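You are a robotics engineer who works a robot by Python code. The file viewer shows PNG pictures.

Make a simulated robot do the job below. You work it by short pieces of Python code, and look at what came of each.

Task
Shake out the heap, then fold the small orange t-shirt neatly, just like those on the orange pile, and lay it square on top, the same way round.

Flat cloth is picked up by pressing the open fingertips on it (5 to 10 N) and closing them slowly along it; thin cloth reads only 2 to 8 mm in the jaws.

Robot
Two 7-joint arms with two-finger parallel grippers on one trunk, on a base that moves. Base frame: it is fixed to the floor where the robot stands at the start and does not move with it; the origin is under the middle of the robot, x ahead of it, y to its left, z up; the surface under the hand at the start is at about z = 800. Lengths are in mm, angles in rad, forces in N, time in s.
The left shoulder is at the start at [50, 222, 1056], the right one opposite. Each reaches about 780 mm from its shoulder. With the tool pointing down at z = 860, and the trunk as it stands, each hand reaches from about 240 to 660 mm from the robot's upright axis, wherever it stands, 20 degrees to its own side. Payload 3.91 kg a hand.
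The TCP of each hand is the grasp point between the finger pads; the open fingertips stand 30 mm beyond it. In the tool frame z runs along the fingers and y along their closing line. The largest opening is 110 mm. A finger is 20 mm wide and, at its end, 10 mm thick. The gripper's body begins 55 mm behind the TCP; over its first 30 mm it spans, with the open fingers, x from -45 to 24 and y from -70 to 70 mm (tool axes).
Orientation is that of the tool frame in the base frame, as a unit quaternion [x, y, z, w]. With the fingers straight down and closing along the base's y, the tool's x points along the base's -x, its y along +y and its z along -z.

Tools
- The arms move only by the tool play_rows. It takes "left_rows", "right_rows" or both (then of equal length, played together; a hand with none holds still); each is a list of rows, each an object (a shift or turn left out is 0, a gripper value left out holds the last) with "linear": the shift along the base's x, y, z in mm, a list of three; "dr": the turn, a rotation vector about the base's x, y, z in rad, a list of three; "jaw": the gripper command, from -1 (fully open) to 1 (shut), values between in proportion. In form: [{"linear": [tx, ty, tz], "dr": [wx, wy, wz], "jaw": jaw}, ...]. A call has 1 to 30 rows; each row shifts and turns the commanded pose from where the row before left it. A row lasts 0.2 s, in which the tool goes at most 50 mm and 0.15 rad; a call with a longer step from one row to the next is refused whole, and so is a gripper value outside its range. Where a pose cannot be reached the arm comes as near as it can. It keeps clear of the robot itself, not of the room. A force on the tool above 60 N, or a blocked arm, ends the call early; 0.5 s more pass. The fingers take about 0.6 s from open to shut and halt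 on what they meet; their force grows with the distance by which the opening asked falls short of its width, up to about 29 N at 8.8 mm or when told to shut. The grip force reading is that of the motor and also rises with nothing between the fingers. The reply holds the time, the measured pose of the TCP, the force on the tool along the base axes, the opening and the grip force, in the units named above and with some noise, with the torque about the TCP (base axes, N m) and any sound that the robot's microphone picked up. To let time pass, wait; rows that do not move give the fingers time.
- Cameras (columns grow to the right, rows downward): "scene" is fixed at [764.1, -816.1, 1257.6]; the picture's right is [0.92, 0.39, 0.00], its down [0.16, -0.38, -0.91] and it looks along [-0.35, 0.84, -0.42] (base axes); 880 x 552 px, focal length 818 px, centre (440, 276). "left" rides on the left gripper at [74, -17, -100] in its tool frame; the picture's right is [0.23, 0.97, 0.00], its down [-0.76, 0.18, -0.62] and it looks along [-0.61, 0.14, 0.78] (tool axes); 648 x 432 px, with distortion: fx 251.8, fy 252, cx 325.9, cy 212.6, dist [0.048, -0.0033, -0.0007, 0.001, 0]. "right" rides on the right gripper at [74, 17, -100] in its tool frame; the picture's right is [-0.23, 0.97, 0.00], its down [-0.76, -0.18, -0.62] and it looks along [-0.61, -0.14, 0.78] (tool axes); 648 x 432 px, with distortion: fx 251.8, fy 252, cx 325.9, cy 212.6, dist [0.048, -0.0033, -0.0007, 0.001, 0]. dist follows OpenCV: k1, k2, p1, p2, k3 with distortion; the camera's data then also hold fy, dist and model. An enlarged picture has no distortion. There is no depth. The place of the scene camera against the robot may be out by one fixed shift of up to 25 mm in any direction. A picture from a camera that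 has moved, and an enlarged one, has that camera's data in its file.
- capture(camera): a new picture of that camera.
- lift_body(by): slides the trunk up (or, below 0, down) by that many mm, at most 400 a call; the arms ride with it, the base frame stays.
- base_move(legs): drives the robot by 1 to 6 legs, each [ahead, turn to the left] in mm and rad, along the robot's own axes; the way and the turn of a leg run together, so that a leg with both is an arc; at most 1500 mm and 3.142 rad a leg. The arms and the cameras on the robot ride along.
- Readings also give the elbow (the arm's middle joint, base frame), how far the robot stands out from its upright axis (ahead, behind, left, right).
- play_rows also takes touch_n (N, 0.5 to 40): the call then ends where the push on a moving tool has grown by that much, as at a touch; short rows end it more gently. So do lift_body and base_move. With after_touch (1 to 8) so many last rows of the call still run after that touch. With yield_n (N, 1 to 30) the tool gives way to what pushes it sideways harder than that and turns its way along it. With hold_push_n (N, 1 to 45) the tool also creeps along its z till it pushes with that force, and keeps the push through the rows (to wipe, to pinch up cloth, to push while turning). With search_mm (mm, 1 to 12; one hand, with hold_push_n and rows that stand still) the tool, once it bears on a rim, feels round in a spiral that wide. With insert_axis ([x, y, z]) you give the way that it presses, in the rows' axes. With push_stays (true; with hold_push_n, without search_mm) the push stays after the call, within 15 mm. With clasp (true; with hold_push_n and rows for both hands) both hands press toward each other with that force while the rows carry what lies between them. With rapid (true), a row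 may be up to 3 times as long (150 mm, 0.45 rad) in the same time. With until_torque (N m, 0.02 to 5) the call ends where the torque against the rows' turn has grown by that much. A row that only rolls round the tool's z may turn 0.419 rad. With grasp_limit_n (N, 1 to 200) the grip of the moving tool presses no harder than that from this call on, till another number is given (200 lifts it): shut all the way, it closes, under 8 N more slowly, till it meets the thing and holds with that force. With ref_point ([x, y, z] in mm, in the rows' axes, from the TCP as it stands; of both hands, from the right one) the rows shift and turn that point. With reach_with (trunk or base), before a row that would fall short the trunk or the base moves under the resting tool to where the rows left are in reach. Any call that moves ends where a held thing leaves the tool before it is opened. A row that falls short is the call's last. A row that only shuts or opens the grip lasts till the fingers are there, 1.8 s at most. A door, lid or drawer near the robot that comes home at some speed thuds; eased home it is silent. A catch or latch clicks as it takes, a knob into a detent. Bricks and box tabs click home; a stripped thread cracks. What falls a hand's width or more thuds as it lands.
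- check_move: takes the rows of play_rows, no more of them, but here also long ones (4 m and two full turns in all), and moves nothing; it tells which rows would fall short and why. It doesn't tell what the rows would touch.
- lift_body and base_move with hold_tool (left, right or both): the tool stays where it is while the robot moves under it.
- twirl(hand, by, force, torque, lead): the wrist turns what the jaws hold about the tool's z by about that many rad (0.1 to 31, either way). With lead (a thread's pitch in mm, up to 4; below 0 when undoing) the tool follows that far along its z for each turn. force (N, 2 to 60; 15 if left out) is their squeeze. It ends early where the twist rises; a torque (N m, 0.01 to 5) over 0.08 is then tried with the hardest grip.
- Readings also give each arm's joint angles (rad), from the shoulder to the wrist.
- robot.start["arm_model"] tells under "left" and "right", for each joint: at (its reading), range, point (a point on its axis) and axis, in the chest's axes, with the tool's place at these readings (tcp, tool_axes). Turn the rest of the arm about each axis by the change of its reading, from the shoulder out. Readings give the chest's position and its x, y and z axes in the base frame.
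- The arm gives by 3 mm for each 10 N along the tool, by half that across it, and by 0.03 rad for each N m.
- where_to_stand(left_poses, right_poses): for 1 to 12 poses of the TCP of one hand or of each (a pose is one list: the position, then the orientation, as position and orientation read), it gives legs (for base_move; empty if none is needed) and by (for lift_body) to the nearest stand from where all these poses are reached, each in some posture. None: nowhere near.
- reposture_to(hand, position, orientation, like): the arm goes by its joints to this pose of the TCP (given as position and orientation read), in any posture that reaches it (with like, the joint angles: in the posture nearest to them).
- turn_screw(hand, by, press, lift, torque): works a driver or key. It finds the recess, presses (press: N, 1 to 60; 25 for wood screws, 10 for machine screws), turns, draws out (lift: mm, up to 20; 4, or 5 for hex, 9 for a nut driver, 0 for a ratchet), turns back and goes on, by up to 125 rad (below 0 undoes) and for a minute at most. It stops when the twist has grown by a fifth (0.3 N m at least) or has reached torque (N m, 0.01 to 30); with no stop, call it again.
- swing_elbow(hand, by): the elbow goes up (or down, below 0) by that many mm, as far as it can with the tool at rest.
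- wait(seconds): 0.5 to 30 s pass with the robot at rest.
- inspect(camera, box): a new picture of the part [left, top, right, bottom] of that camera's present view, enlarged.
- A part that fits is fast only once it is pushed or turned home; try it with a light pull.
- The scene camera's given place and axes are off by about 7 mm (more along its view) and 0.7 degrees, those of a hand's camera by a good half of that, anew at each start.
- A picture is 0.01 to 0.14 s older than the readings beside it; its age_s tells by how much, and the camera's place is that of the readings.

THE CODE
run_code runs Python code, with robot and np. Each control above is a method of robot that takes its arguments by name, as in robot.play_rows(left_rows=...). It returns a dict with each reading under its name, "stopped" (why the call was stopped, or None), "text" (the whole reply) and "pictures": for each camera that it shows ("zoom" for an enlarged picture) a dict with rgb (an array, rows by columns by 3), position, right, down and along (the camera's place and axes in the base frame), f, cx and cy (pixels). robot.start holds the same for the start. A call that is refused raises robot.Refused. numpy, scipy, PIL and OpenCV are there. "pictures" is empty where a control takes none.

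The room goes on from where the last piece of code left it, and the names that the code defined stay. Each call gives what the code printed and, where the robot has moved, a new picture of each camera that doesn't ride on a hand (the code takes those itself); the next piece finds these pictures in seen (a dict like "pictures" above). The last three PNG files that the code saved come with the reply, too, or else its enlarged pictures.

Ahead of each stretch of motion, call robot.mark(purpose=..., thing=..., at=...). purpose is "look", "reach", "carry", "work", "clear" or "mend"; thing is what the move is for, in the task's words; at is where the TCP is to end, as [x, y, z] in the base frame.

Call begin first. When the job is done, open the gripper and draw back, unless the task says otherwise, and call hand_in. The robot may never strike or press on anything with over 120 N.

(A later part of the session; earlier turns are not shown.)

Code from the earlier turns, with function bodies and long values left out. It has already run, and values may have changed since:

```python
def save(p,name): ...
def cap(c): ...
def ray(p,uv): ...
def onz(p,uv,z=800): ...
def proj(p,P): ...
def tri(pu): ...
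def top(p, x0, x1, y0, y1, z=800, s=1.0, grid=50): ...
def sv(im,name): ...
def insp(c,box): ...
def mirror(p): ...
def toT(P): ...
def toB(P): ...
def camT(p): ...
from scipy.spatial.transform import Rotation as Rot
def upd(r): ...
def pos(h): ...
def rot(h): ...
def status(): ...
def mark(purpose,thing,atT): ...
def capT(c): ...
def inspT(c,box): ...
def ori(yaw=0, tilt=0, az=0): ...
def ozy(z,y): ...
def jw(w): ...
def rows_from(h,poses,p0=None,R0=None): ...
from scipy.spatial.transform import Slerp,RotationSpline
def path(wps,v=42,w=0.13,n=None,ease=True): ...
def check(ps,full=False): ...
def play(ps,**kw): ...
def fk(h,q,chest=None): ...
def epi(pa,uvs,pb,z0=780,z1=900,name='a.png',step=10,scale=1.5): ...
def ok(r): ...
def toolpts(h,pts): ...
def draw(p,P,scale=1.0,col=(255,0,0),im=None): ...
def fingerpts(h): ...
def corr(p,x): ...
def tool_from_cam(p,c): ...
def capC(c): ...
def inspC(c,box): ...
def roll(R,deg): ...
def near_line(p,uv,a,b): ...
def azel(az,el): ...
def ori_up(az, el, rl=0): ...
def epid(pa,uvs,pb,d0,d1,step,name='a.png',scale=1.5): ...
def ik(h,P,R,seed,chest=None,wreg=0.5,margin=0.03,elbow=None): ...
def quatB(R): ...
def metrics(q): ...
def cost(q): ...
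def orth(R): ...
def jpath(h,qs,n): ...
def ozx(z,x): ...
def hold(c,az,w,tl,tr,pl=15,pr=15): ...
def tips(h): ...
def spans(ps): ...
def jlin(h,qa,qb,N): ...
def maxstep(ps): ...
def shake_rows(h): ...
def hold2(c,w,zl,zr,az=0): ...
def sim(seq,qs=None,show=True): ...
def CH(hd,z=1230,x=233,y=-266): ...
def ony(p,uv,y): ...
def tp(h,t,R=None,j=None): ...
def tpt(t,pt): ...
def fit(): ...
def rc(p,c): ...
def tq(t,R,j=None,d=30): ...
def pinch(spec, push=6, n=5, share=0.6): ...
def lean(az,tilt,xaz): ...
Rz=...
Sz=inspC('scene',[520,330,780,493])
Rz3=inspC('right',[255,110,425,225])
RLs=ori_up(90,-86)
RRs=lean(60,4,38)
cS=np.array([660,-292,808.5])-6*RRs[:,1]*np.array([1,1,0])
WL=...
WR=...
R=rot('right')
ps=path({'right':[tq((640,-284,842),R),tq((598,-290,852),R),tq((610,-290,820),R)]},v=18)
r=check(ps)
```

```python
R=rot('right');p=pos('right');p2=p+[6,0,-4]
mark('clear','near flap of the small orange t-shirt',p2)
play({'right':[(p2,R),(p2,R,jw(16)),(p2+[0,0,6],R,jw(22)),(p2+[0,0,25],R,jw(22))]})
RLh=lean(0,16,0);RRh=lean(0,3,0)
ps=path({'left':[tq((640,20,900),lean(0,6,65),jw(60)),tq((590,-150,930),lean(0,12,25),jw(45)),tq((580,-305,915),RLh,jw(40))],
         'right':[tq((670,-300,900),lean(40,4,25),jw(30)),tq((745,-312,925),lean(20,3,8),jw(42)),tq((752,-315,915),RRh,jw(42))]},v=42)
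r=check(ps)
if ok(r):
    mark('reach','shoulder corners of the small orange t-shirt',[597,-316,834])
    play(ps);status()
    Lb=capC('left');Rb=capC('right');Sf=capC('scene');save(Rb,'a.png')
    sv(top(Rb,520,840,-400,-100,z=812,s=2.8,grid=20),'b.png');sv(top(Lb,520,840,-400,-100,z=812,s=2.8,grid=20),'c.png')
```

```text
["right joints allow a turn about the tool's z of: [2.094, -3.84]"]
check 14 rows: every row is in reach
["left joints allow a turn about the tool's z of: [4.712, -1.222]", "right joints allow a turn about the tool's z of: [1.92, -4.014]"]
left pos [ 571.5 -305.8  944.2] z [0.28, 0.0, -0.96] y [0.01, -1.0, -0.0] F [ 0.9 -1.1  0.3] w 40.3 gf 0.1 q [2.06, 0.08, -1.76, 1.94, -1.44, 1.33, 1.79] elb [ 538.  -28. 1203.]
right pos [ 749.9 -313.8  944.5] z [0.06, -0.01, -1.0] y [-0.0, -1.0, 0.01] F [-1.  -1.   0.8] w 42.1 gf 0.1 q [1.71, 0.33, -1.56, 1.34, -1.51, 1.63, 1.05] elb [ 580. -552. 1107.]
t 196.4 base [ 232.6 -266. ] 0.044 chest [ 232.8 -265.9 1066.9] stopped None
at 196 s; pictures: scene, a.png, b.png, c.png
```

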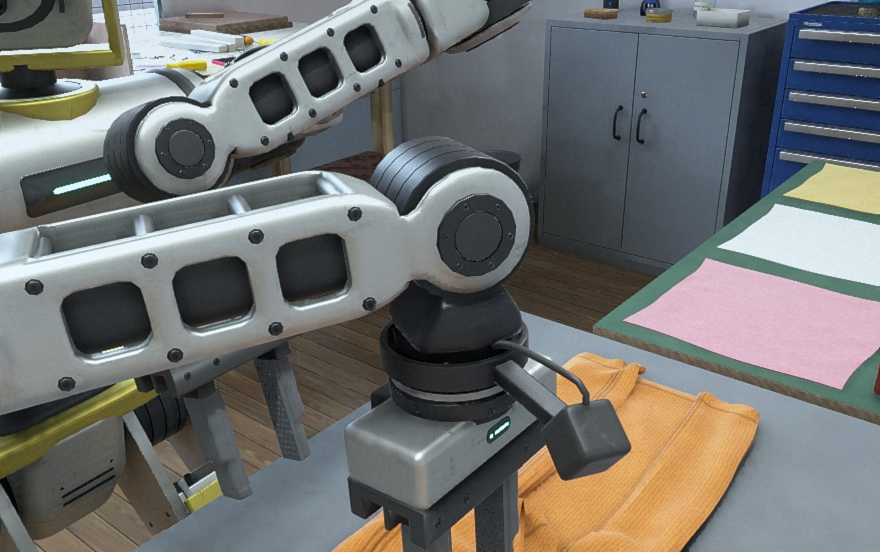

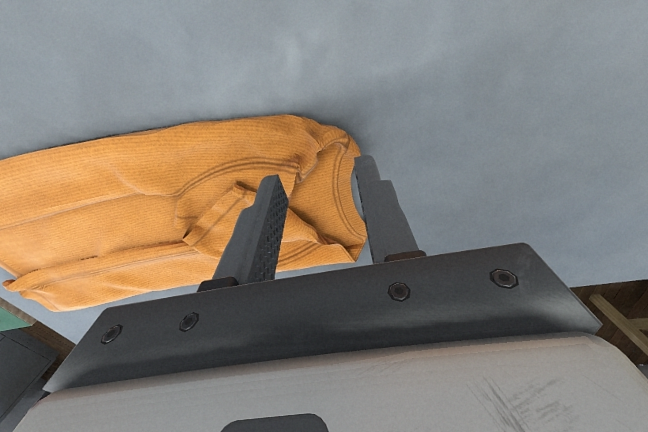

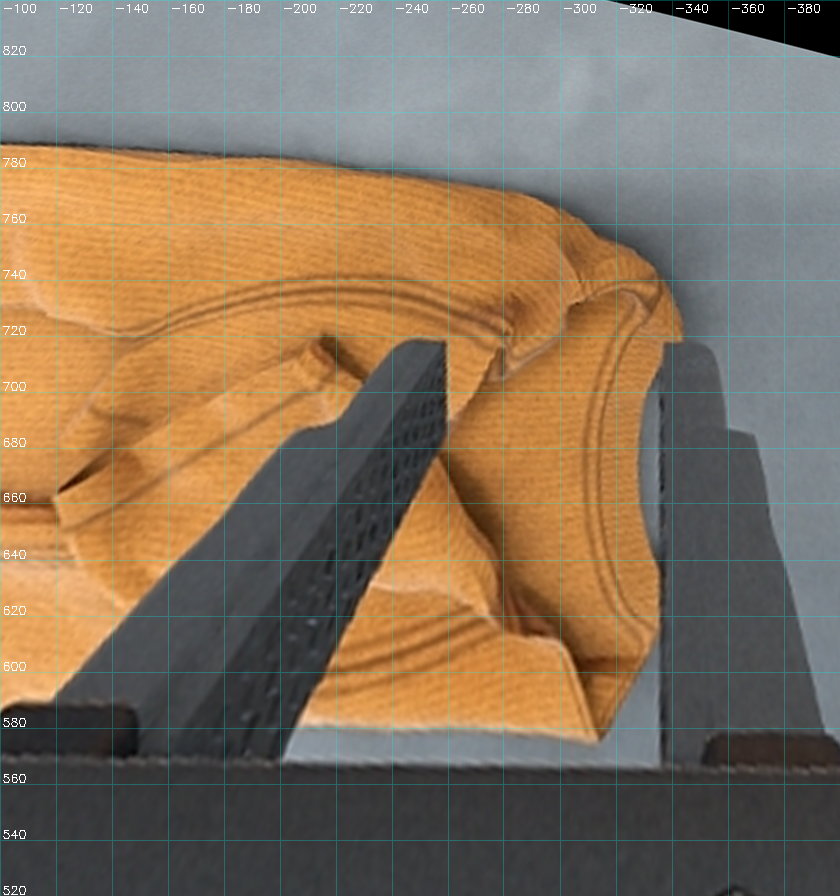

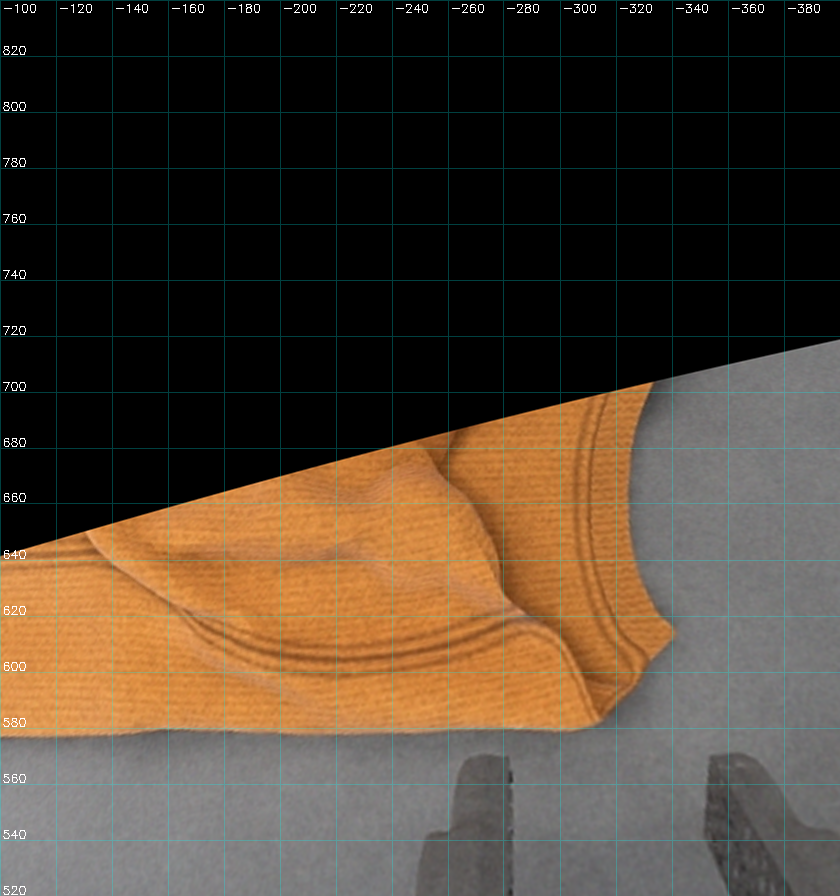

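```python
RLh=lean(0,13,0);RRh=lean(0,3,0)
ps=path({'left':[tq((596,-315,850),RLh,jw(44)),tq((597,-315,807),RLh)],'right':[tq((748,-315,850),RRh,jw(44)),tq((748,-315,806),RRh)]},v=26)
r=check(ps)
if ok(r):
    play(ps)
    r=pinch({'left':np.array([0,1,0.]),'right':np.array([0,1,0.])},n=4,share=0.7);status()
    save(inspC('left',[190,40,460,230]),'a.png');save(inspC('right',[190,40,460,230]),'b.png')
    print(toolpts('left',[(0,0,30)]),toolpts('right',[(0,0,30)]))
```

```text
check 6 rows: every row is in reach
["left joints allow a turn about the tool's z of: [4.712, -1.222]", "right joints allow a turn about the tool's z of: [1.92, -4.014]"]
["left joints allow a turn about the tool's z of: [4.712, -1.222]", "right joints allow a turn about the tool's z of: [1.92, -4.014]"]
left pos [ 591.  -301.4  835.3] z [0.23, -0.01, -0.97] y [-0.0, -1.0, 0.01] F [ 0.2 -4.3  7.1] w 5.8 gf 5.7 q [1.86, 0.04, -1.98, 1.87, -1.65, 1.15, 1.8] elb [ 562.  -39. 1142.]
right pos [ 746.8 -302.6  833.5] z [0.05, 0.01, -1.0] y [-0.0, -1.0, -0.01] F [-0.  -2.6  5.9] w 5.8 gf 5.3 q [1.52, 0.31, -1.64, 1.35, -1.64, 1.44, 1.08] elb [ 584. -547. 1051.]
t 200.5 base [ 232.6 -266. ] 0.044 chest [ 232.2 -266.2 1065.8] stopped None
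[[ 597.9 -301.6  806.1]] [[ 748.4 -302.4  803.5]]
at 201 s; pictures: scene, a.png, b.png
```

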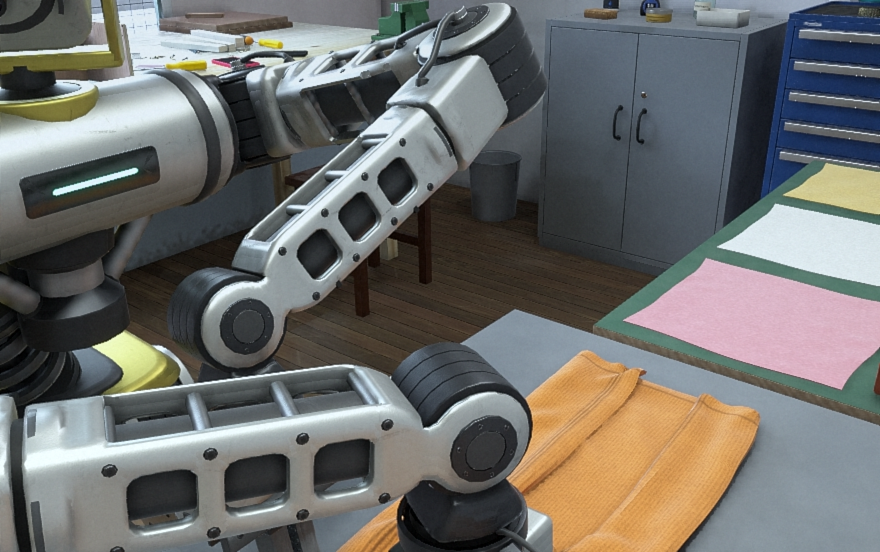

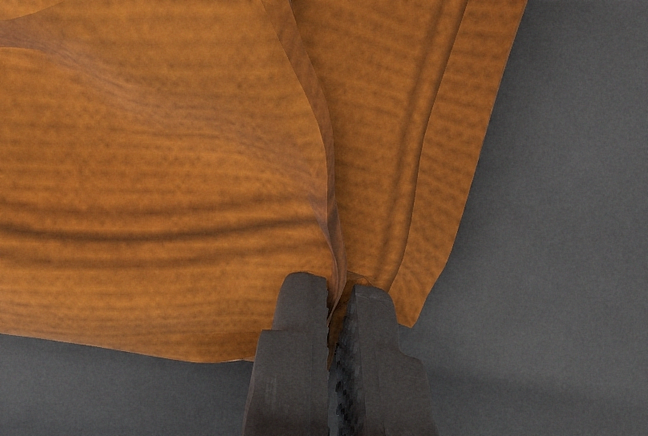

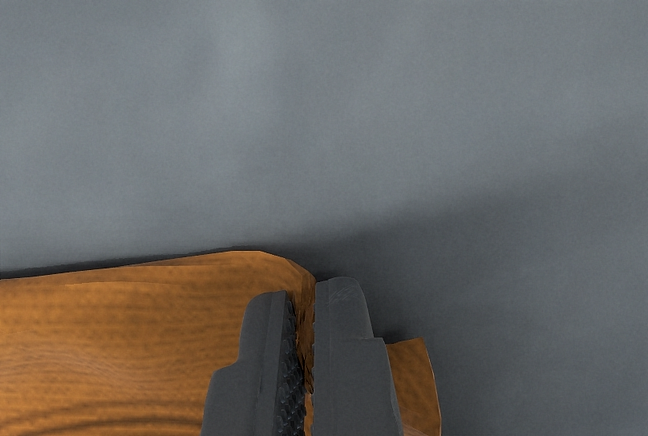

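```python
def lean2(ax,ay,xaz=0):
    z=np.array([np.tan(np.radians(ax)),np.tan(np.radians(ay)),-1.]);return ozx(z,azel(xaz,0))
XL,XR=597,750
DL=[tq((XL,-312,850),lean2(14,-4)),tq((XL,-380,895),lean2(15,-14)),tq((XL,-485,900),lean2(16,-27))]
DR=[tq((XR,-312,850),lean2(3,-4)),tq((XR,-380,895),lean2(4,-14)),tq((XR,-485,900),lean2(5,-27))]
FL=[tq((XL,-390,905),lean2(18,-22)),tq((XL,-280,900),lean2(24,-18)),tq((XL,-180,880),lean2(28,-14)),tq((XL,-125,835),lean2(30,-12))]
FR=[tq((XR,-390,905),lean2(8,-22)),tq((XR,-280,900),lean2(16,-18)),tq((XR,-180,880),lean2(22,-14)),tq((XR,-125,835),lean2(24,-12))]
r=check(path({'left':DL+FL,'right':DR+FR},v=30))
if ok(r):
    ps=path({'left':DL,'right':DR},v=22)
    mark('work','fold the small orange t-shirt in half (draw it in front first)',DL[-1][0])
    play(ps);status()
    Lb=capC('left');Rb=capC('right');Sf=capC('scene');save(Rb,'a.png');save(Lb,'b.png')
    sv(top(Sf,480,880,-330,100,z=808,s=2,grid=20),'c.png')
```

```text
check 21 rows: every row is in reach
["left joints allow a turn about the tool's z of: [4.887, -1.047]", "right joints allow a turn about the tool's z of: [2.094, -3.84]"]
left pos [ 590.5 -470.9  923.4] z [0.24, -0.43, -0.87] y [0.0, -0.89, 0.45] F [-0.1 -0.   1.2] w 3.2 gf 28.7 q [1.84, -0.18, -1.73, 1.58, -1.66, 0.96, 1.89] elb [ 556. -104. 1141.]
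right pos [ 747.1 -472.3  923.5] z [0.07, -0.45, -0.89] y [-0.0, -0.89, 0.45] F [-1.7  0.5 -0.4] w 5.0 gf 3.7 q [1.83, 0.54, -1.86, 1.52, -1.67, 1.78, 0.95] elb [ 555. -612. 1128.]
t 203.3 base [ 232.6 -266. ] 0.044 chest [ 232.8 -266.1 1066.2] stopped None
at 204 s; pictures: scene, a.png, b.png, c.png
```

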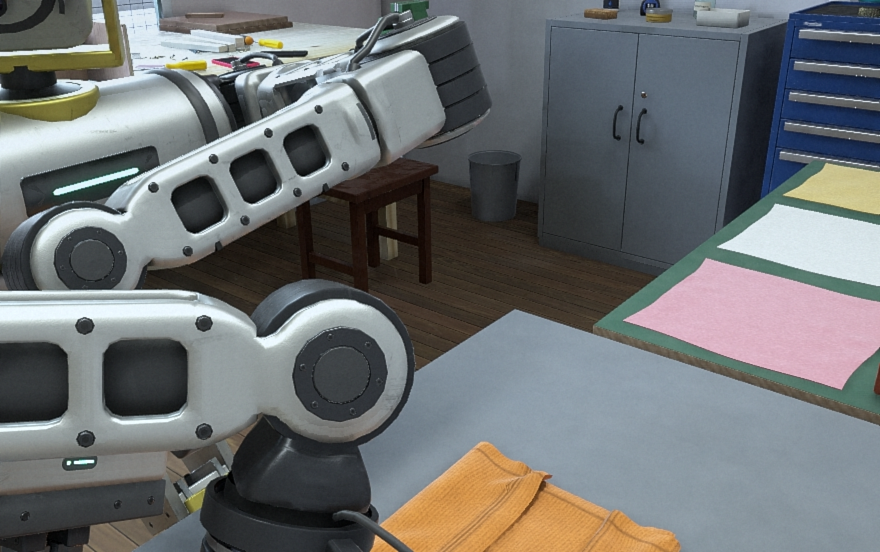

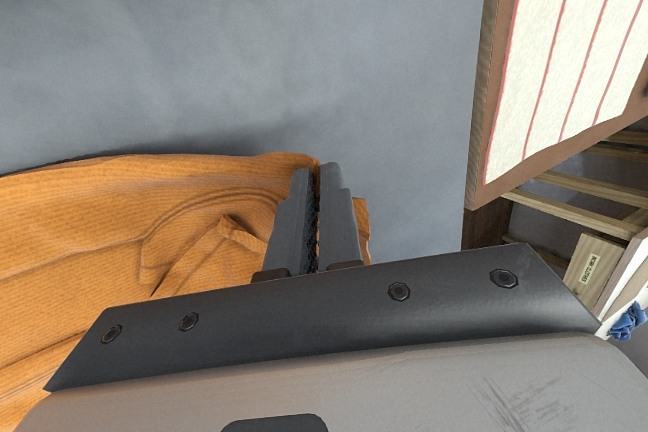

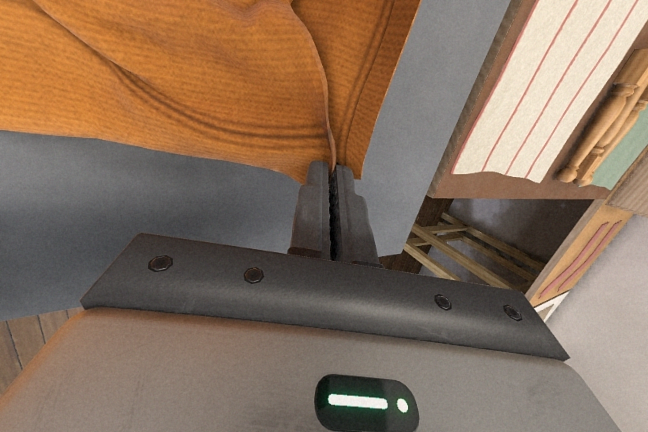

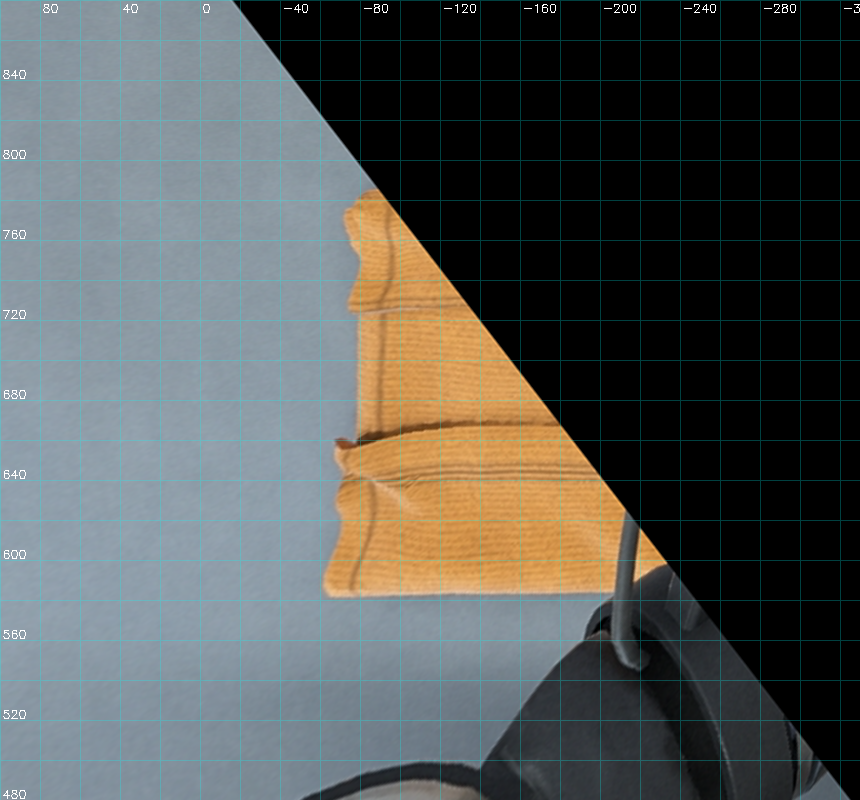

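```python
XL,XR=602,755
FL=[tq((598,-390,905),lean2(18,-22)),tq((600,-280,902),lean2(24,-18)),tq((XL,-175,884),lean2(28,-14)),tq((XL,-112,838),lean2(30,-12))]
FR=[tq((751,-390,905),lean2(8,-22)),tq((753,-280,902),lean2(16,-18)),tq((XR,-175,884),lean2(23,-14)),tq((XR,-112,838),lean2(26,-12))]
ps=path({'left':FL,'right':FR},v=24)
r=check(ps)
if ok(r):
    mark('work','fold the small orange t-shirt in half',FL[-1][0])
    play(ps);status()
    Lb=capC('left');Rb=capC('right');Sf=capC('scene');save(Rb,'a.png');save(Lb,'b.png')
    sv(top(Rb,520,860,-380,0,z=820,s=2.4,grid=20),'c.png')
```

```text
check 17 rows: right hand would fall short: row 17 (row 17: joint 2 at its end (1 is at the shoulder); short by 4.0 mm and 0.0 rad; no clear posture reaches the last pose from here; with reach_with the robot looks for a place from which the rows are in reach)
at 204 s; pictures: scene
```

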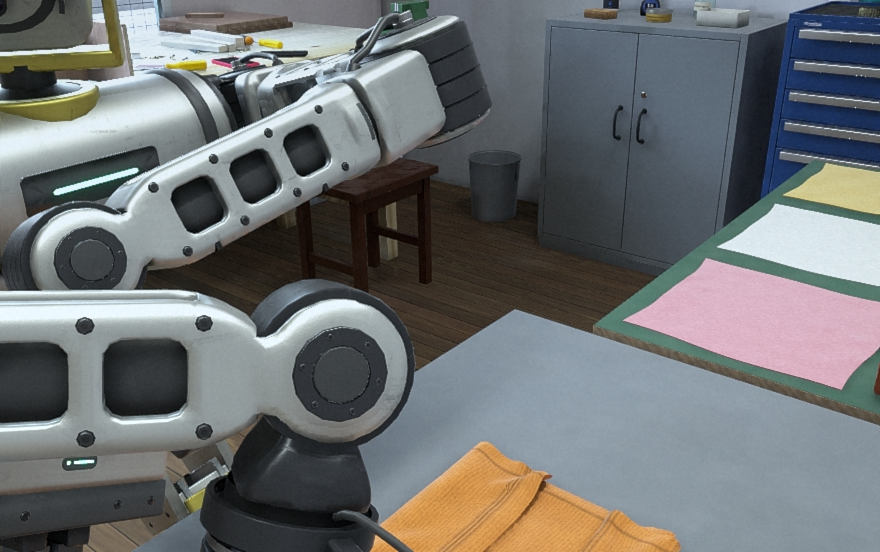

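```python
FL=[tq((598,-390,905),lean2(18,-25)),tq((600,-280,902),lean2(22,-25)),tq((XL,-175,884),lean2(25,-28)),tq((XL,-112,838),lean2(26,-32))]
FR=[tq((751,-390,905),lean2(8,-22)),tq((753,-280,902),lean2(16,-16)),tq((XR,-175,884),lean2(23,-10)),tq((XR,-112,838),lean2(26,-6))]
ps=path({'left':FL,'right':FR},v=24)
r=check(ps)
if ok(r):
    mark('work','fold the small orange t-shirt in half',FL[-1][0])
    play(ps);status()
    Lb=capC('left');Rb=capC('right');Sf=capC('scene');save(Rb,'a.png');save(Lb,'b.png')
    sv(top(Rb,520,860,-380,0,z=820,s=2.4,grid=20),'c.png')
```

```text
check 18 rows: every row is in reach
["left joints allow a turn about the tool's z of: [4.538, -1.571]", "right joints allow a turn about the tool's z of: [1.745, -4.363]"]
left pos [590.3 -97.6 862.9] z [0.38, -0.49, -0.79] y [-0.0, -0.85, 0.53] F [ 1.6 -1.8  0.8] w 3.2 gf 28.7 q [1.87, 1.22, -2.13, 2.39, -1.91, 0.66, 1.35] elb [ 378.  236. 1089.]
right pos [ 741.4 -108.3  865.6] z [0.44, -0.1, -0.89] y [0.0, -0.99, 0.11] F [-1.  -1.8 -0.1] w 5.0 gf 3.5 q [1.62, -0.33, -1.78, 0.94, -1.87, 1.41, 1.34] elb [ 562. -359. 1074.]
t 208.4 base [ 232.6 -266. ] 0.044 chest [ 232.8 -266.  1063.5] stopped None
at 208 s; pictures: scene, a.png, b.png, c.png
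```

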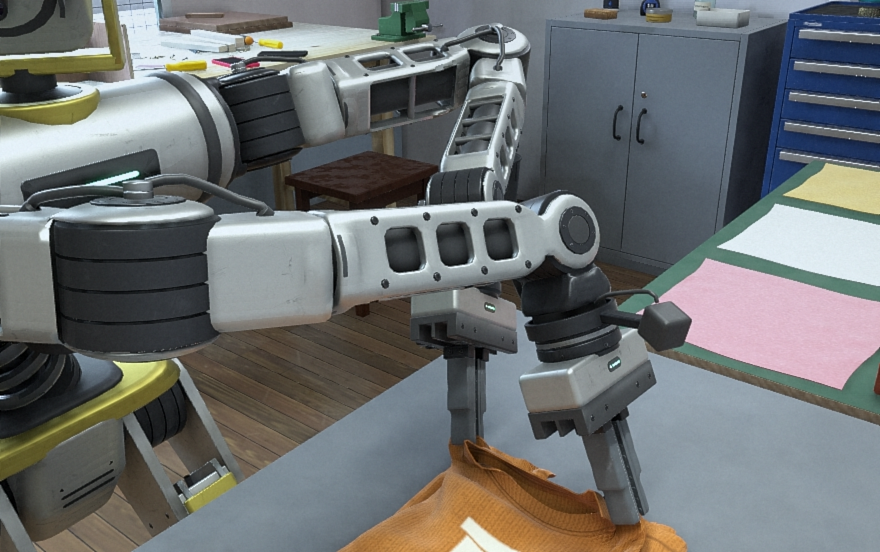

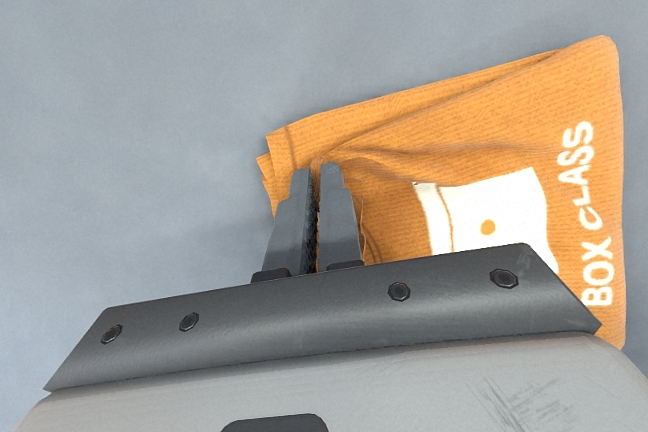

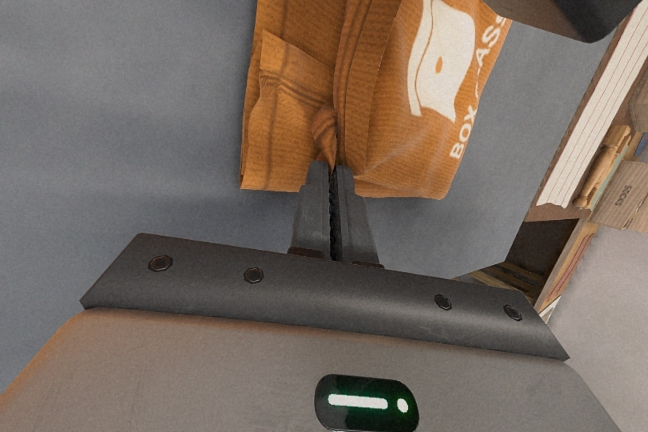

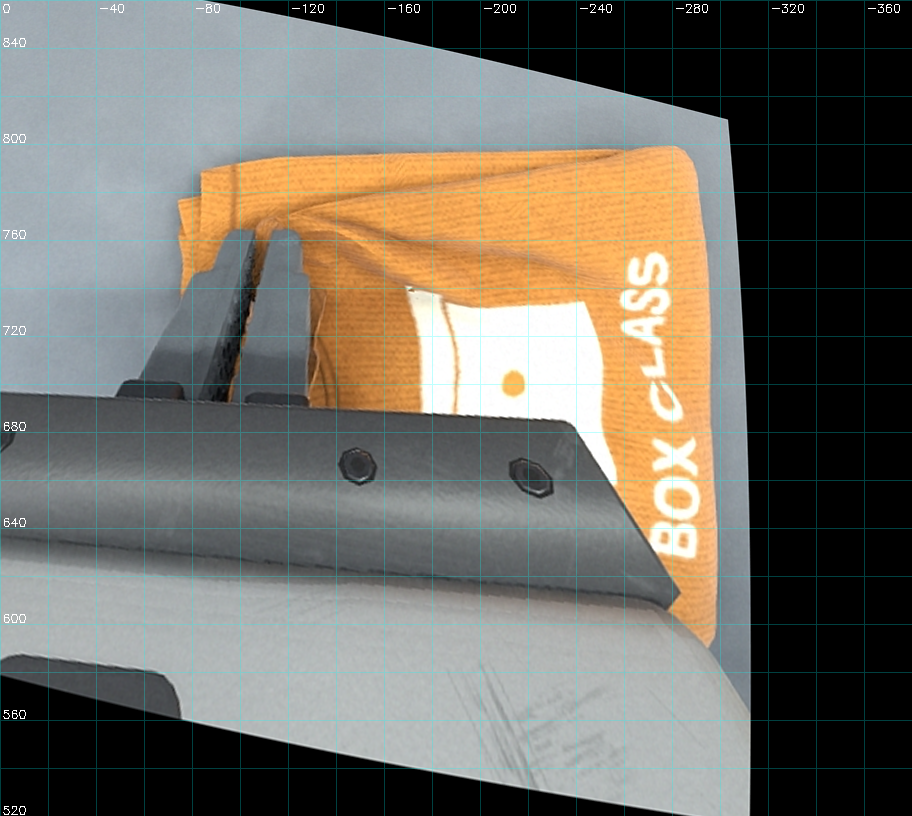

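```python
status()
pl=capC('left'); pr=capC('right'); pscn=capC('scene')
save(pl,'l.png'); save(pr,'r.png'); save(pscn,'s.png')
```

```text
left pos [590.3 -97.6 862.9] z [0.38, -0.49, -0.79] y [-0.0, -0.85, 0.53] F [ 1.6 -1.8  0.8] w 3.2 gf 28.7 q [1.87, 1.22, -2.13, 2.39, -1.91, 0.66, 1.35] elb [ 378.  236. 1089.]
right pos [ 741.4 -108.3  865.6] z [0.44, -0.1, -0.89] y [0.0, -0.99, 0.11] F [-1.  -1.8 -0.1] w 5.0 gf 3.5 q [1.62, -0.33, -1.78, 0.94, -1.87, 1.41, 1.34] elb [ 562. -359. 1074.]
t 208.4 base [ 232.6 -266. ] 0.044 chest [ 232.8 -266.  1063.5] stopped None
at 208 s; pictures: l.png, r.png, s.png
```

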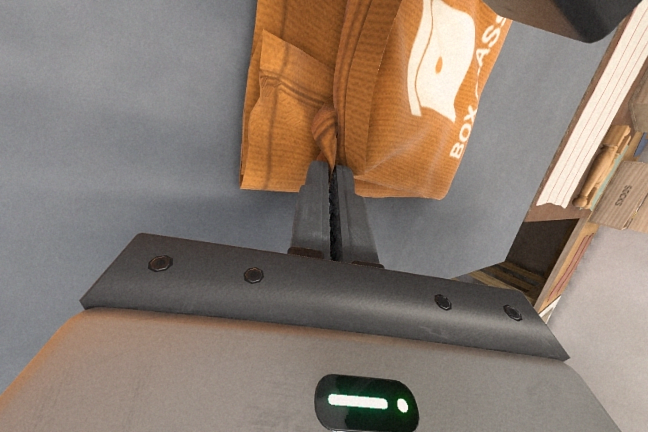

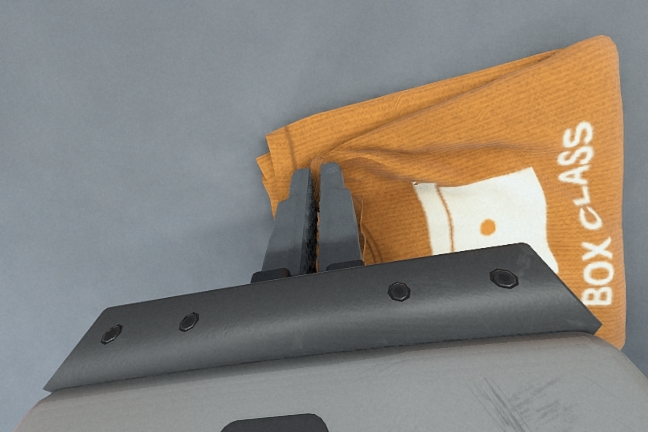

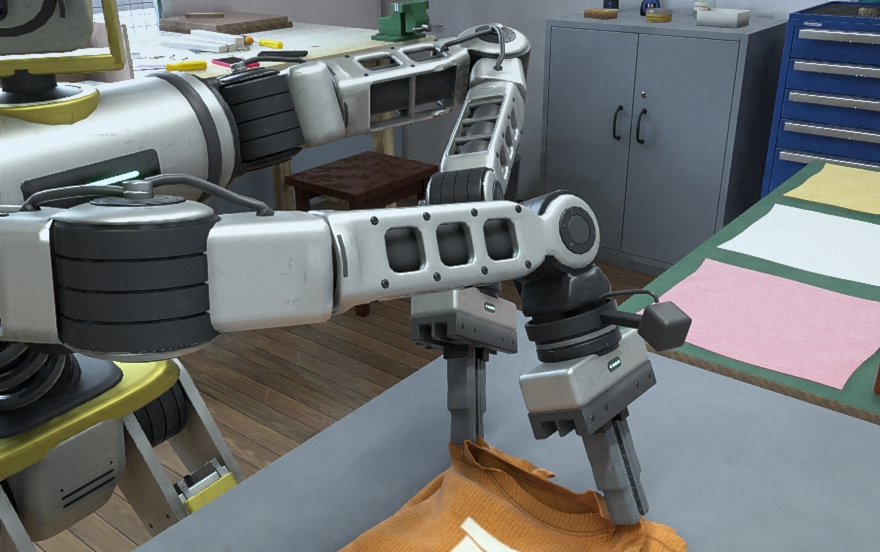

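```python
z1=inspC('scene',[380,380,740,552]); save(z1,'z1.png')
a=top(pr,540,860,-340,-20,z=815,s=2.2,grid=50); b=top(pl,540,860,-340,-20,z=815,s=2.2,grid=50)
sv(np.hstack([a,b]),'t.png')
z2=inspC('left',[200,0,520,230]); save(z2,'z2.png')
```

```text
at 208 s; pictures: z1.png, t.png, z2.png
```

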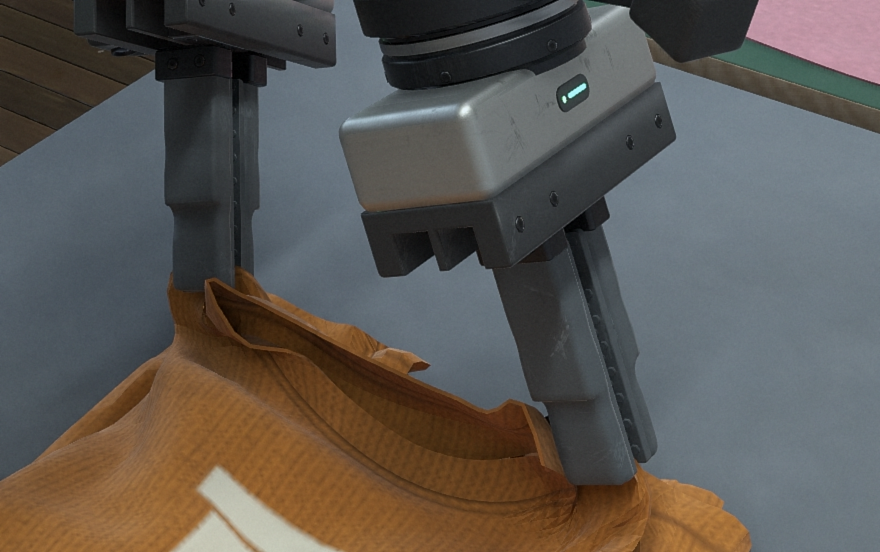

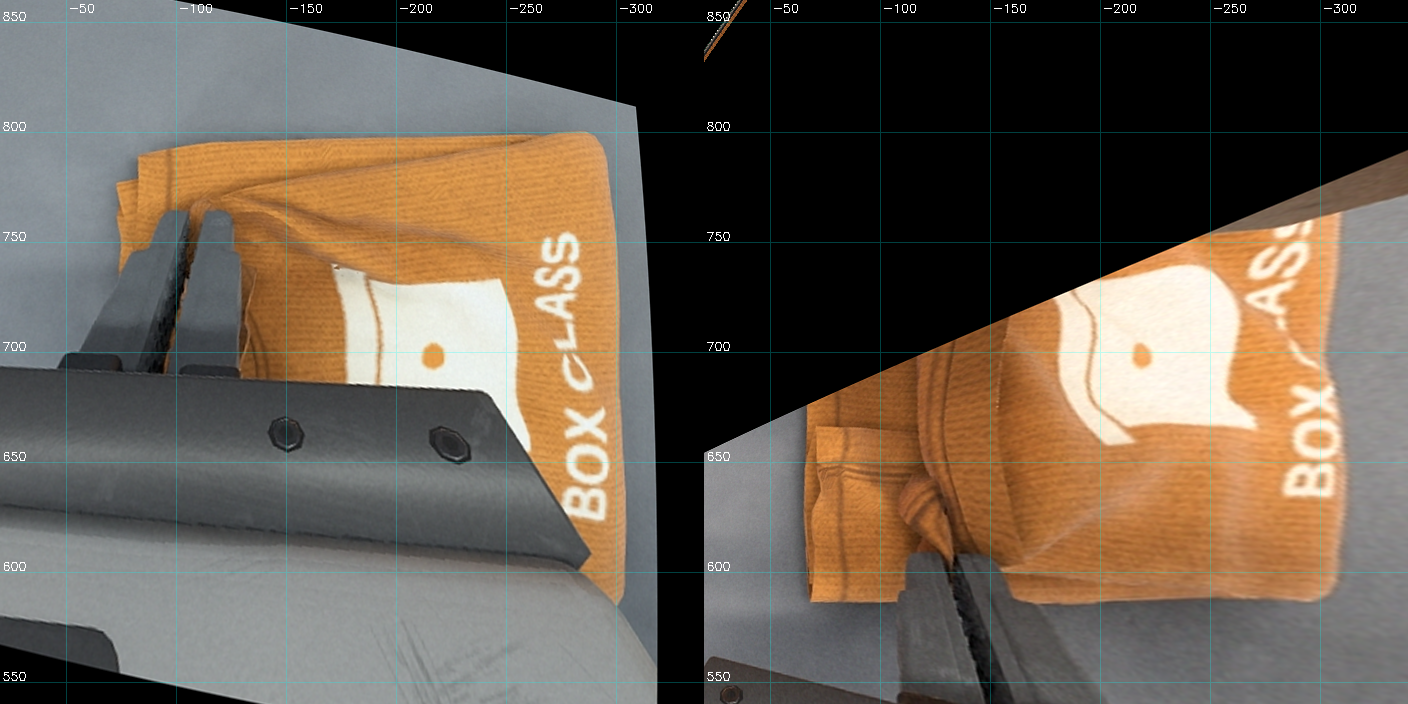

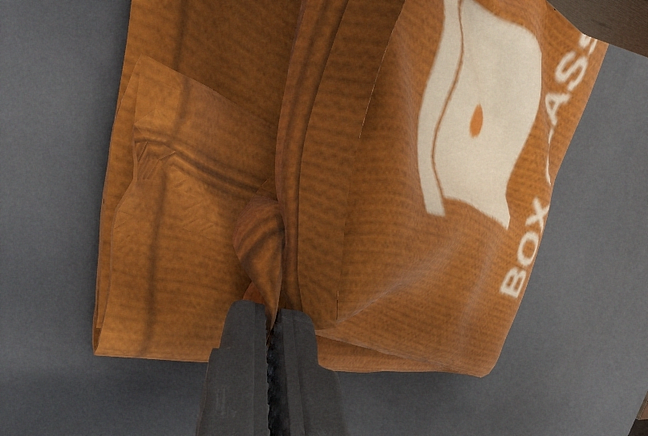

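```python
def zl(ax,ay): 
    z=np.array([np.tan(np.radians(ax)),np.tan(np.radians(ay)),-1.]);return z/np.linalg.norm(z)
def T2(t,R): return tq(t,R)[:2]
Y=[0,1,0];X=[1,0,0];Z=[0,0,1]
c0=(232.6,-266,1065,0.044)
RRp=ozx(zl(12,18),Y); RLp=lean2(22,-18)
RRh=ozx([0.9,0.3,-0.3],Z); RLh=ozx([0.58,-0.55,-0.6],X)
RRl=ozx([0.92,0.08,-0.38],Y); RLl=ozx([0.55,-0.63,-0.55],X)
def mid(A,B,f=.5): return Slerp([0,1],Rot.from_matrix(np.array([A,B])))(f).as_matrix()
for c1 in [(305,-290,1100,-0.3),(310,-300,1150,-0.25),(325,-280,1150,-0.15),(305,-360,1100,-0.25)]:
    print(c1)
    seq=[(c0,{'left':T2((700,-50,900),RLp),'right':T2((680,-170,900),mid(lean2(26,0),RRp))}),
     (c0,{'left':T2((762,-92,808),RLp),'right':T2((603,-120,808),RRp)}),
     (c0,{'left':T2((762,-150,950),mid(RLp,RLh)),'right':T2((603,-170,940),mid(RRp,RRh))}),
     (c0,{'left':T2((762,-290,1120),RLh),'right':T2((603,-290,1100),RRh)}),
     (c1,{'left':T2((1035,-553,1090),RLh),'right':T2((880,-553,1070),RRh)}),
     (c1,{'left':T2((1035,-420,1000),mid(RLh,RLl)),'right':T2((880,-435,985),mid(RRh,RRl))}),
     (c1,{'left':T2((1035,-340,868),RLl),'right':T2((880,-365,868),RRl)}),
    ]
    sim(seq)
```

```text
(305, -290, 1100, -0.3)
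3 1065  | l e=0 q=[2.0, 1.0, -2.0, 2.0, -1.5, 1.0, 0.9] elb=[415, 213, 1126] wr=[621, 13, 1095] | r e=0 q=[1.8, 0.2, -1.7, 1.7, -1.8, 1.3, 0.9] elb=[585, -502, 1118] wr=[597, -214, 1099]
3 1065  | l e=0 q=[1.8, 0.8, -2.0, 1.7, -1.6, 0.8, 1.0] elb=[488, 162, 1097] wr=[683, -29, 1003] | r e=0 q=[1.6, 0.0, -1.8, 1.8, -1.8, 1.1, 0.2] elb=[590, -467, 1075] wr=[560, -187, 1013]
3 1065  | l e=0 q=[1.9, 0.8, -1.9, 1.8, -1.5, 0.8, 1.2] elb=[472, 167, 1140] wr=[658, -54, 1118] | r e=0 q=[1.6, 0.3, -1.5, 2.3, -2.3, 1.4, 1.1] elb=[585, -541, 1079] wr=[474, -275, 1084]
3 1065  | l e=0 q=[2.2, 0.5, -1.7, 1.7, -1.5, 0.8, 1.5] elb=[499, 83, 1215] wr=[634, -169, 1252] | r e=32 q=[1.9, 0.4, -1.2, 2.4, -2.2, 1.9, 1.6] elb=[557, -581, 1165] wr=[419, -328, 1196]
-17 1100  | l e=17 q=[1.8, -0.2, -1.6, 0.1, -1.4, 0.8, 0.9] elb=[659, -260, 1157] wr=[891, -422, 1212] | r e=0 q=[1.6, 0.8, -1.4, 1.7, -2.2, 0.5, 0.7] elb=[440, -773, 1100] wr=[681, -619, 1136]
-17 1100  | l e=0 q=[1.7, 0.4, -1.7, 1.0, -1.5, 0.6, 1.2] elb=[715, -78, 1131] wr=[911, -290, 1127] | r e=0 q=[1.5, 0.5, -1.6, 1.8, -2.7, 0.8, 0.5] elb=[512, -713, 1090] wr=[682, -480, 1069]
-17 1100  | l e=0 q=[1.4, 0.6, -1.7, 1.1, -1.5, 0.4, 1.0] elb=[703, -16, 1056] wr=[914, -202, 989] | r e=8 q=[1.9, -0.2, -2.5, 1.6, -2.8, 0.9, 0.9] elb=[574, -526, 1180] wr=[679, -375, 958]
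(310, -300, 1150, -0.25)
3 1065  | l e=0 q=[2.0, 1.0, -2.0, 2.0, -1.5, 1.0, 0.9] elb=[415, 213, 1126] wr=[621, 13, 1095] | r e=0 q=[1.8, 0.2, -1.7, 1.7, -1.8, 1.3, 0.9] elb=[585, -502, 1118] wr=[597, -214, 1099]
3 1065  | l e=0 q=[1.8, 0.8, -2.0, 1.7, -1.6, 0.8, 1.0] elb=[488, 162, 1097] wr=[683, -29, 1003] | r e=0 q=[1.6, 0.0, -1.8, 1.8, -1.8, 1.1, 0.2] elb=[590, -467, 1075] wr=[560, -187, 1013]
3 1065  | l e=0 q=[1.9, 0.8, -1.9, 1.8, -1.5, 0.8, 1.2] elb=[472, 167, 1140] wr=[658, -54, 1118] | r e=0 q=[1.6, 0.3, -1.5, 2.3, -2.3, 1.4, 1.1] elb=[585, -541, 1079] wr=[474, -275, 1084]
3 1065  | l e=0 q=[2.2, 0.5, -1.7, 1.7, -1.5, 0.8, 1.5] elb=[499, 83, 1215] wr=[634, -169, 1252] | r e=32 q=[1.9, 0.4, -1.2, 2.4, -2.2, 1.9, 1.6] elb=[557, -581, 1165] wr=[419, -328, 1196]
-14 1150  | l e=12 q=[1.7, -0.3, -1.6, 0.1, -1.4, 0.7, 0.9] elb=[659, -263, 1184] wr=[896, -425, 1216] | r e=0 q=[1.5, 0.9, -1.5, 1.8, -2.5, 0.5, 0.9] elb=[447, -789, 1139] wr=[681, -619, 1136]
-14 1150  | l e=0 q=[1.6, 0.4, -1.8, 1.0, -1.6, 0.5, 1.2] elb=[711, -84, 1158] wr=[911, -290, 1127] | r e=10 q=[1.2, 0.5, -1.4, 1.8, -2.8, 0.9, 0.3] elb=[517, -717, 1065] wr=[687, -485, 1079]
-14 1150  | l e=0 q=[1.3, 0.5, -1.6, 1.0, -1.4, 0.3, 0.7] elb=[693, -33, 1068] wr=[914, -202, 989] | r e=17 q=[1.8, -0.2, -2.5, 1.5, -2.8, 1.0, 0.8] elb=[599, -529, 1189] wr=[682, -366, 965]
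(325, -280, 1150, -0.15)
3 1065  | l e=0 q=[2.0, 1.0, -2.0, 2.0, -1.5, 1.0, 0.9] elb=[415, 213, 1126] wr=[621, 13, 1095] | r e=0 q=[1.8, 0.2, -1.7, 1.7, -1.8, 1.3, 0.9] elb=[585, -502, 1118] wr=[597, -214, 1099]
3 1065  | l e=0 q=[1.8, 0.8, -2.0, 1.7, -1.6, 0.8, 1.0] elb=[488, 162, 1097] wr=[683, -29, 1003] | r e=0 q=[1.6, 0.0, -1.8, 1.8, -1.8, 1.1, 0.2] elb=[590, -467, 1075] wr=[560, -187, 1013]
3 1065  | l e=0 q=[1.9, 0.8, -1.9, 1.8, -1.5, 0.8, 1.2] elb=[472, 167, 1140] wr=[658, -54, 1118] | r e=0 q=[1.6, 0.3, -1.5, 2.3, -2.3, 1.4, 1.1] elb=[585, -541, 1079] wr=[474, -275, 1084]
3 1065  | l e=0 q=[2.2, 0.5, -1.7, 1.7, -1.5, 0.8, 1.5] elb=[499, 83, 1215] wr=[634, -169, 1252] | r e=32 q=[1.9, 0.4, -1.2, 2.4, -2.2, 1.9, 1.6] elb=[557, -581, 1165] wr=[419, -328, 1196]
-9 1150  | l e=32 q=[1.7, -0.3, -1.6, 0.3, -1.5, 0.7, 1.1] elb=[662, -220, 1180] wr=[879, -409, 1207] | r e=0 q=[1.5, 1.1, -1.5, 2.0, -2.5, 0.5, 0.9] elb=[446, -786, 1142] wr=[681, -619, 1136]
-9 1150  | l e=0 q=[1.6, 0.1, -1.6, 0.8, -1.6, 0.6, 1.1] elb=[705, -88, 1144] wr=[911, -290, 1127] | r e=11 q=[0.9, 0.7, -1.0, 2.0, -2.8, 1.0, 0.1] elb=[512, -706, 1008] wr=[688, -488, 1079]
-9 1150  | l e=0 q=[1.2, 0.3, -1.5, 0.9, -1.5, 0.4, 0.7] elb=[689, -34, 1058] wr=[914, -202, 989] | r e=26 q=[1.8, -0.0, -2.5, 1.7, -2.8, 1.1, 0.8] elb=[635, -527, 1200] wr=[684, -358, 971]
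(305, -360, 1100, -0.25)
3 1065  | l e=0 q=[2.0, 1.0, -2.0, 2.0, -1.5, 1.0, 0.9] elb=[415, 213, 1126] wr=[621, 13, 1095] | r e=0 q=[1.8, 0.2, -1.7, 1.7, -1.8, 1.3, 0.9] elb=[585, -502, 1118] wr=[597, -214, 1099]
3 1065  | l e=0 q=[1.8, 0.8, -2.0, 1.7, -1.6, 0.8, 1.0] elb=[488, 162, 1097] wr=[683, -29, 1003] | r e=0 q=[1.6, 0.0, -1.8, 1.8, -1.8, 1.1, 0.2] elb=[590, -467, 1075] wr=[560, -187, 1013]
3 1065  | l e=0 q=[1.9, 0.8, -1.9, 1.8, -1.5, 0.8, 1.2] elb=[472, 167, 1140] wr=[658, -54, 1118] | r e=0 q=[1.6, 0.3, -1.5, 2.3, -2.3, 1.4, 1.1] elb=[585, -541, 1079] wr=[474, -275, 1084]
3 1065  | l e=0 q=[2.2, 0.5, -1.7, 1.7, -1.5, 0.8, 1.5] elb=[499, 83, 1215] wr=[634, -169, 1252] | r e=32 q=[1.9, 0.4, -1.2, 2.4, -2.2, 1.9, 1.6] elb=[557, -581, 1165] wr=[419, -328, 1196]
-14 1100  | l e=0 q=[1.8, -0.1, -1.6, 0.4, -1.4, 0.8, 0.9] elb=[679, -265, 1166] wr=[907, -432, 1222] | r e=0 q=[1.6, 0.7, -1.4, 1.8, -2.4, 0.7, 0.9] elb=[480, -824, 1101] wr=[681, -619, 1136]
-14 1100  | l e=0 q=[1.7, 0.5, -1.7, 1.1, -1.5, 0.6, 1.1] elb=[698, -94, 1129] wr=[911, -290, 1127] | r e=0 q=[1.6, 0.3, -1.7, 1.8, -2.7, 1.0, 0.7] elb=[557, -737, 1109] wr=[682, -480, 1069]
-14 1100  | l e=0 q=[1.3, 0.7, -1.5, 1.1, -1.3, 0.4, 0.7] elb=[679, -44, 1045] wr=[914, -202, 989] | r e=0 q=[1.7, -0.2, -2.3, 1.5, -2.8, 1.0, 0.7] elb=[595, -588, 1137] wr=[677, -383, 952]
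at 208 s; pictures: none, as the robot has not moved
```

```python
RL=lean2(21,-42);RR=lean2(26,0)
wl=[tq((607,-104,832),mid(rot('left'),RL)),tq((609,-100,824),RL)]
wr=[tq((762,-106,833),mid(rot('right'),RR)),tq((766,-103,825),RR)]
ps=path({'left':wl,'right':wr},v=12,w=0.06)
body=[(x,y,z) for x in(-45,24) for y in(-70,70) for z in(-55,-85)]
print((wl[-1][0]+np.array(body)@RL.T)[:,2].min())
if ok(check(ps)):
    mark('work','small orange t-shirt: lay the shoulders on the hem',wl[-1][0])
    play(ps);status()
    pl=capC('left'); pr=capC('right')
    a=top(pr,540,860,-340,-20,z=815,s=2.2,grid=50); b=top(pl,540,860,-340,-20,z=815,s=2.2,grid=50)
    sv(np.hstack([a,b]),'t.png');save(inspC('scene',[380,380,740,552]),'z1.png');save(pl,'l.png')
```

```text
828.7311383520412
check 5 rows: every row is in reach
["left joints allow a turn about the tool's z of: [3.665, -2.443]", "right joints allow a turn about the tool's z of: [1.745, -4.363]"]
left pos [600.4 -80.5 844.5] z [0.28, -0.64, -0.72] y [0.01, -0.74, 0.67] F [ 0.8 -2.3  3. ] w 3.2 gf 28.8 q [1.78, 1.28, -2.13, 2.21, -1.37, 0.52, 0.76] elb [ 363.  243. 1075.]
right pos [ 753.3 -103.   851.5] z [0.44, -0.0, -0.9] y [-0.0, -1.0, 0.0] F [-2.6 -1.   1.7] w 5.0 gf 3.7 q [1.58, -0.3, -1.76, 0.94, -1.89, 1.3, 1.36] elb [ 566. -369. 1063.]
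t 210.4 base [ 232.6 -266. ] 0.044 chest [ 232.7 -266.  1063.6] stopped None
at 211 s; pictures: scene, t.png, z1.png, l.png
```

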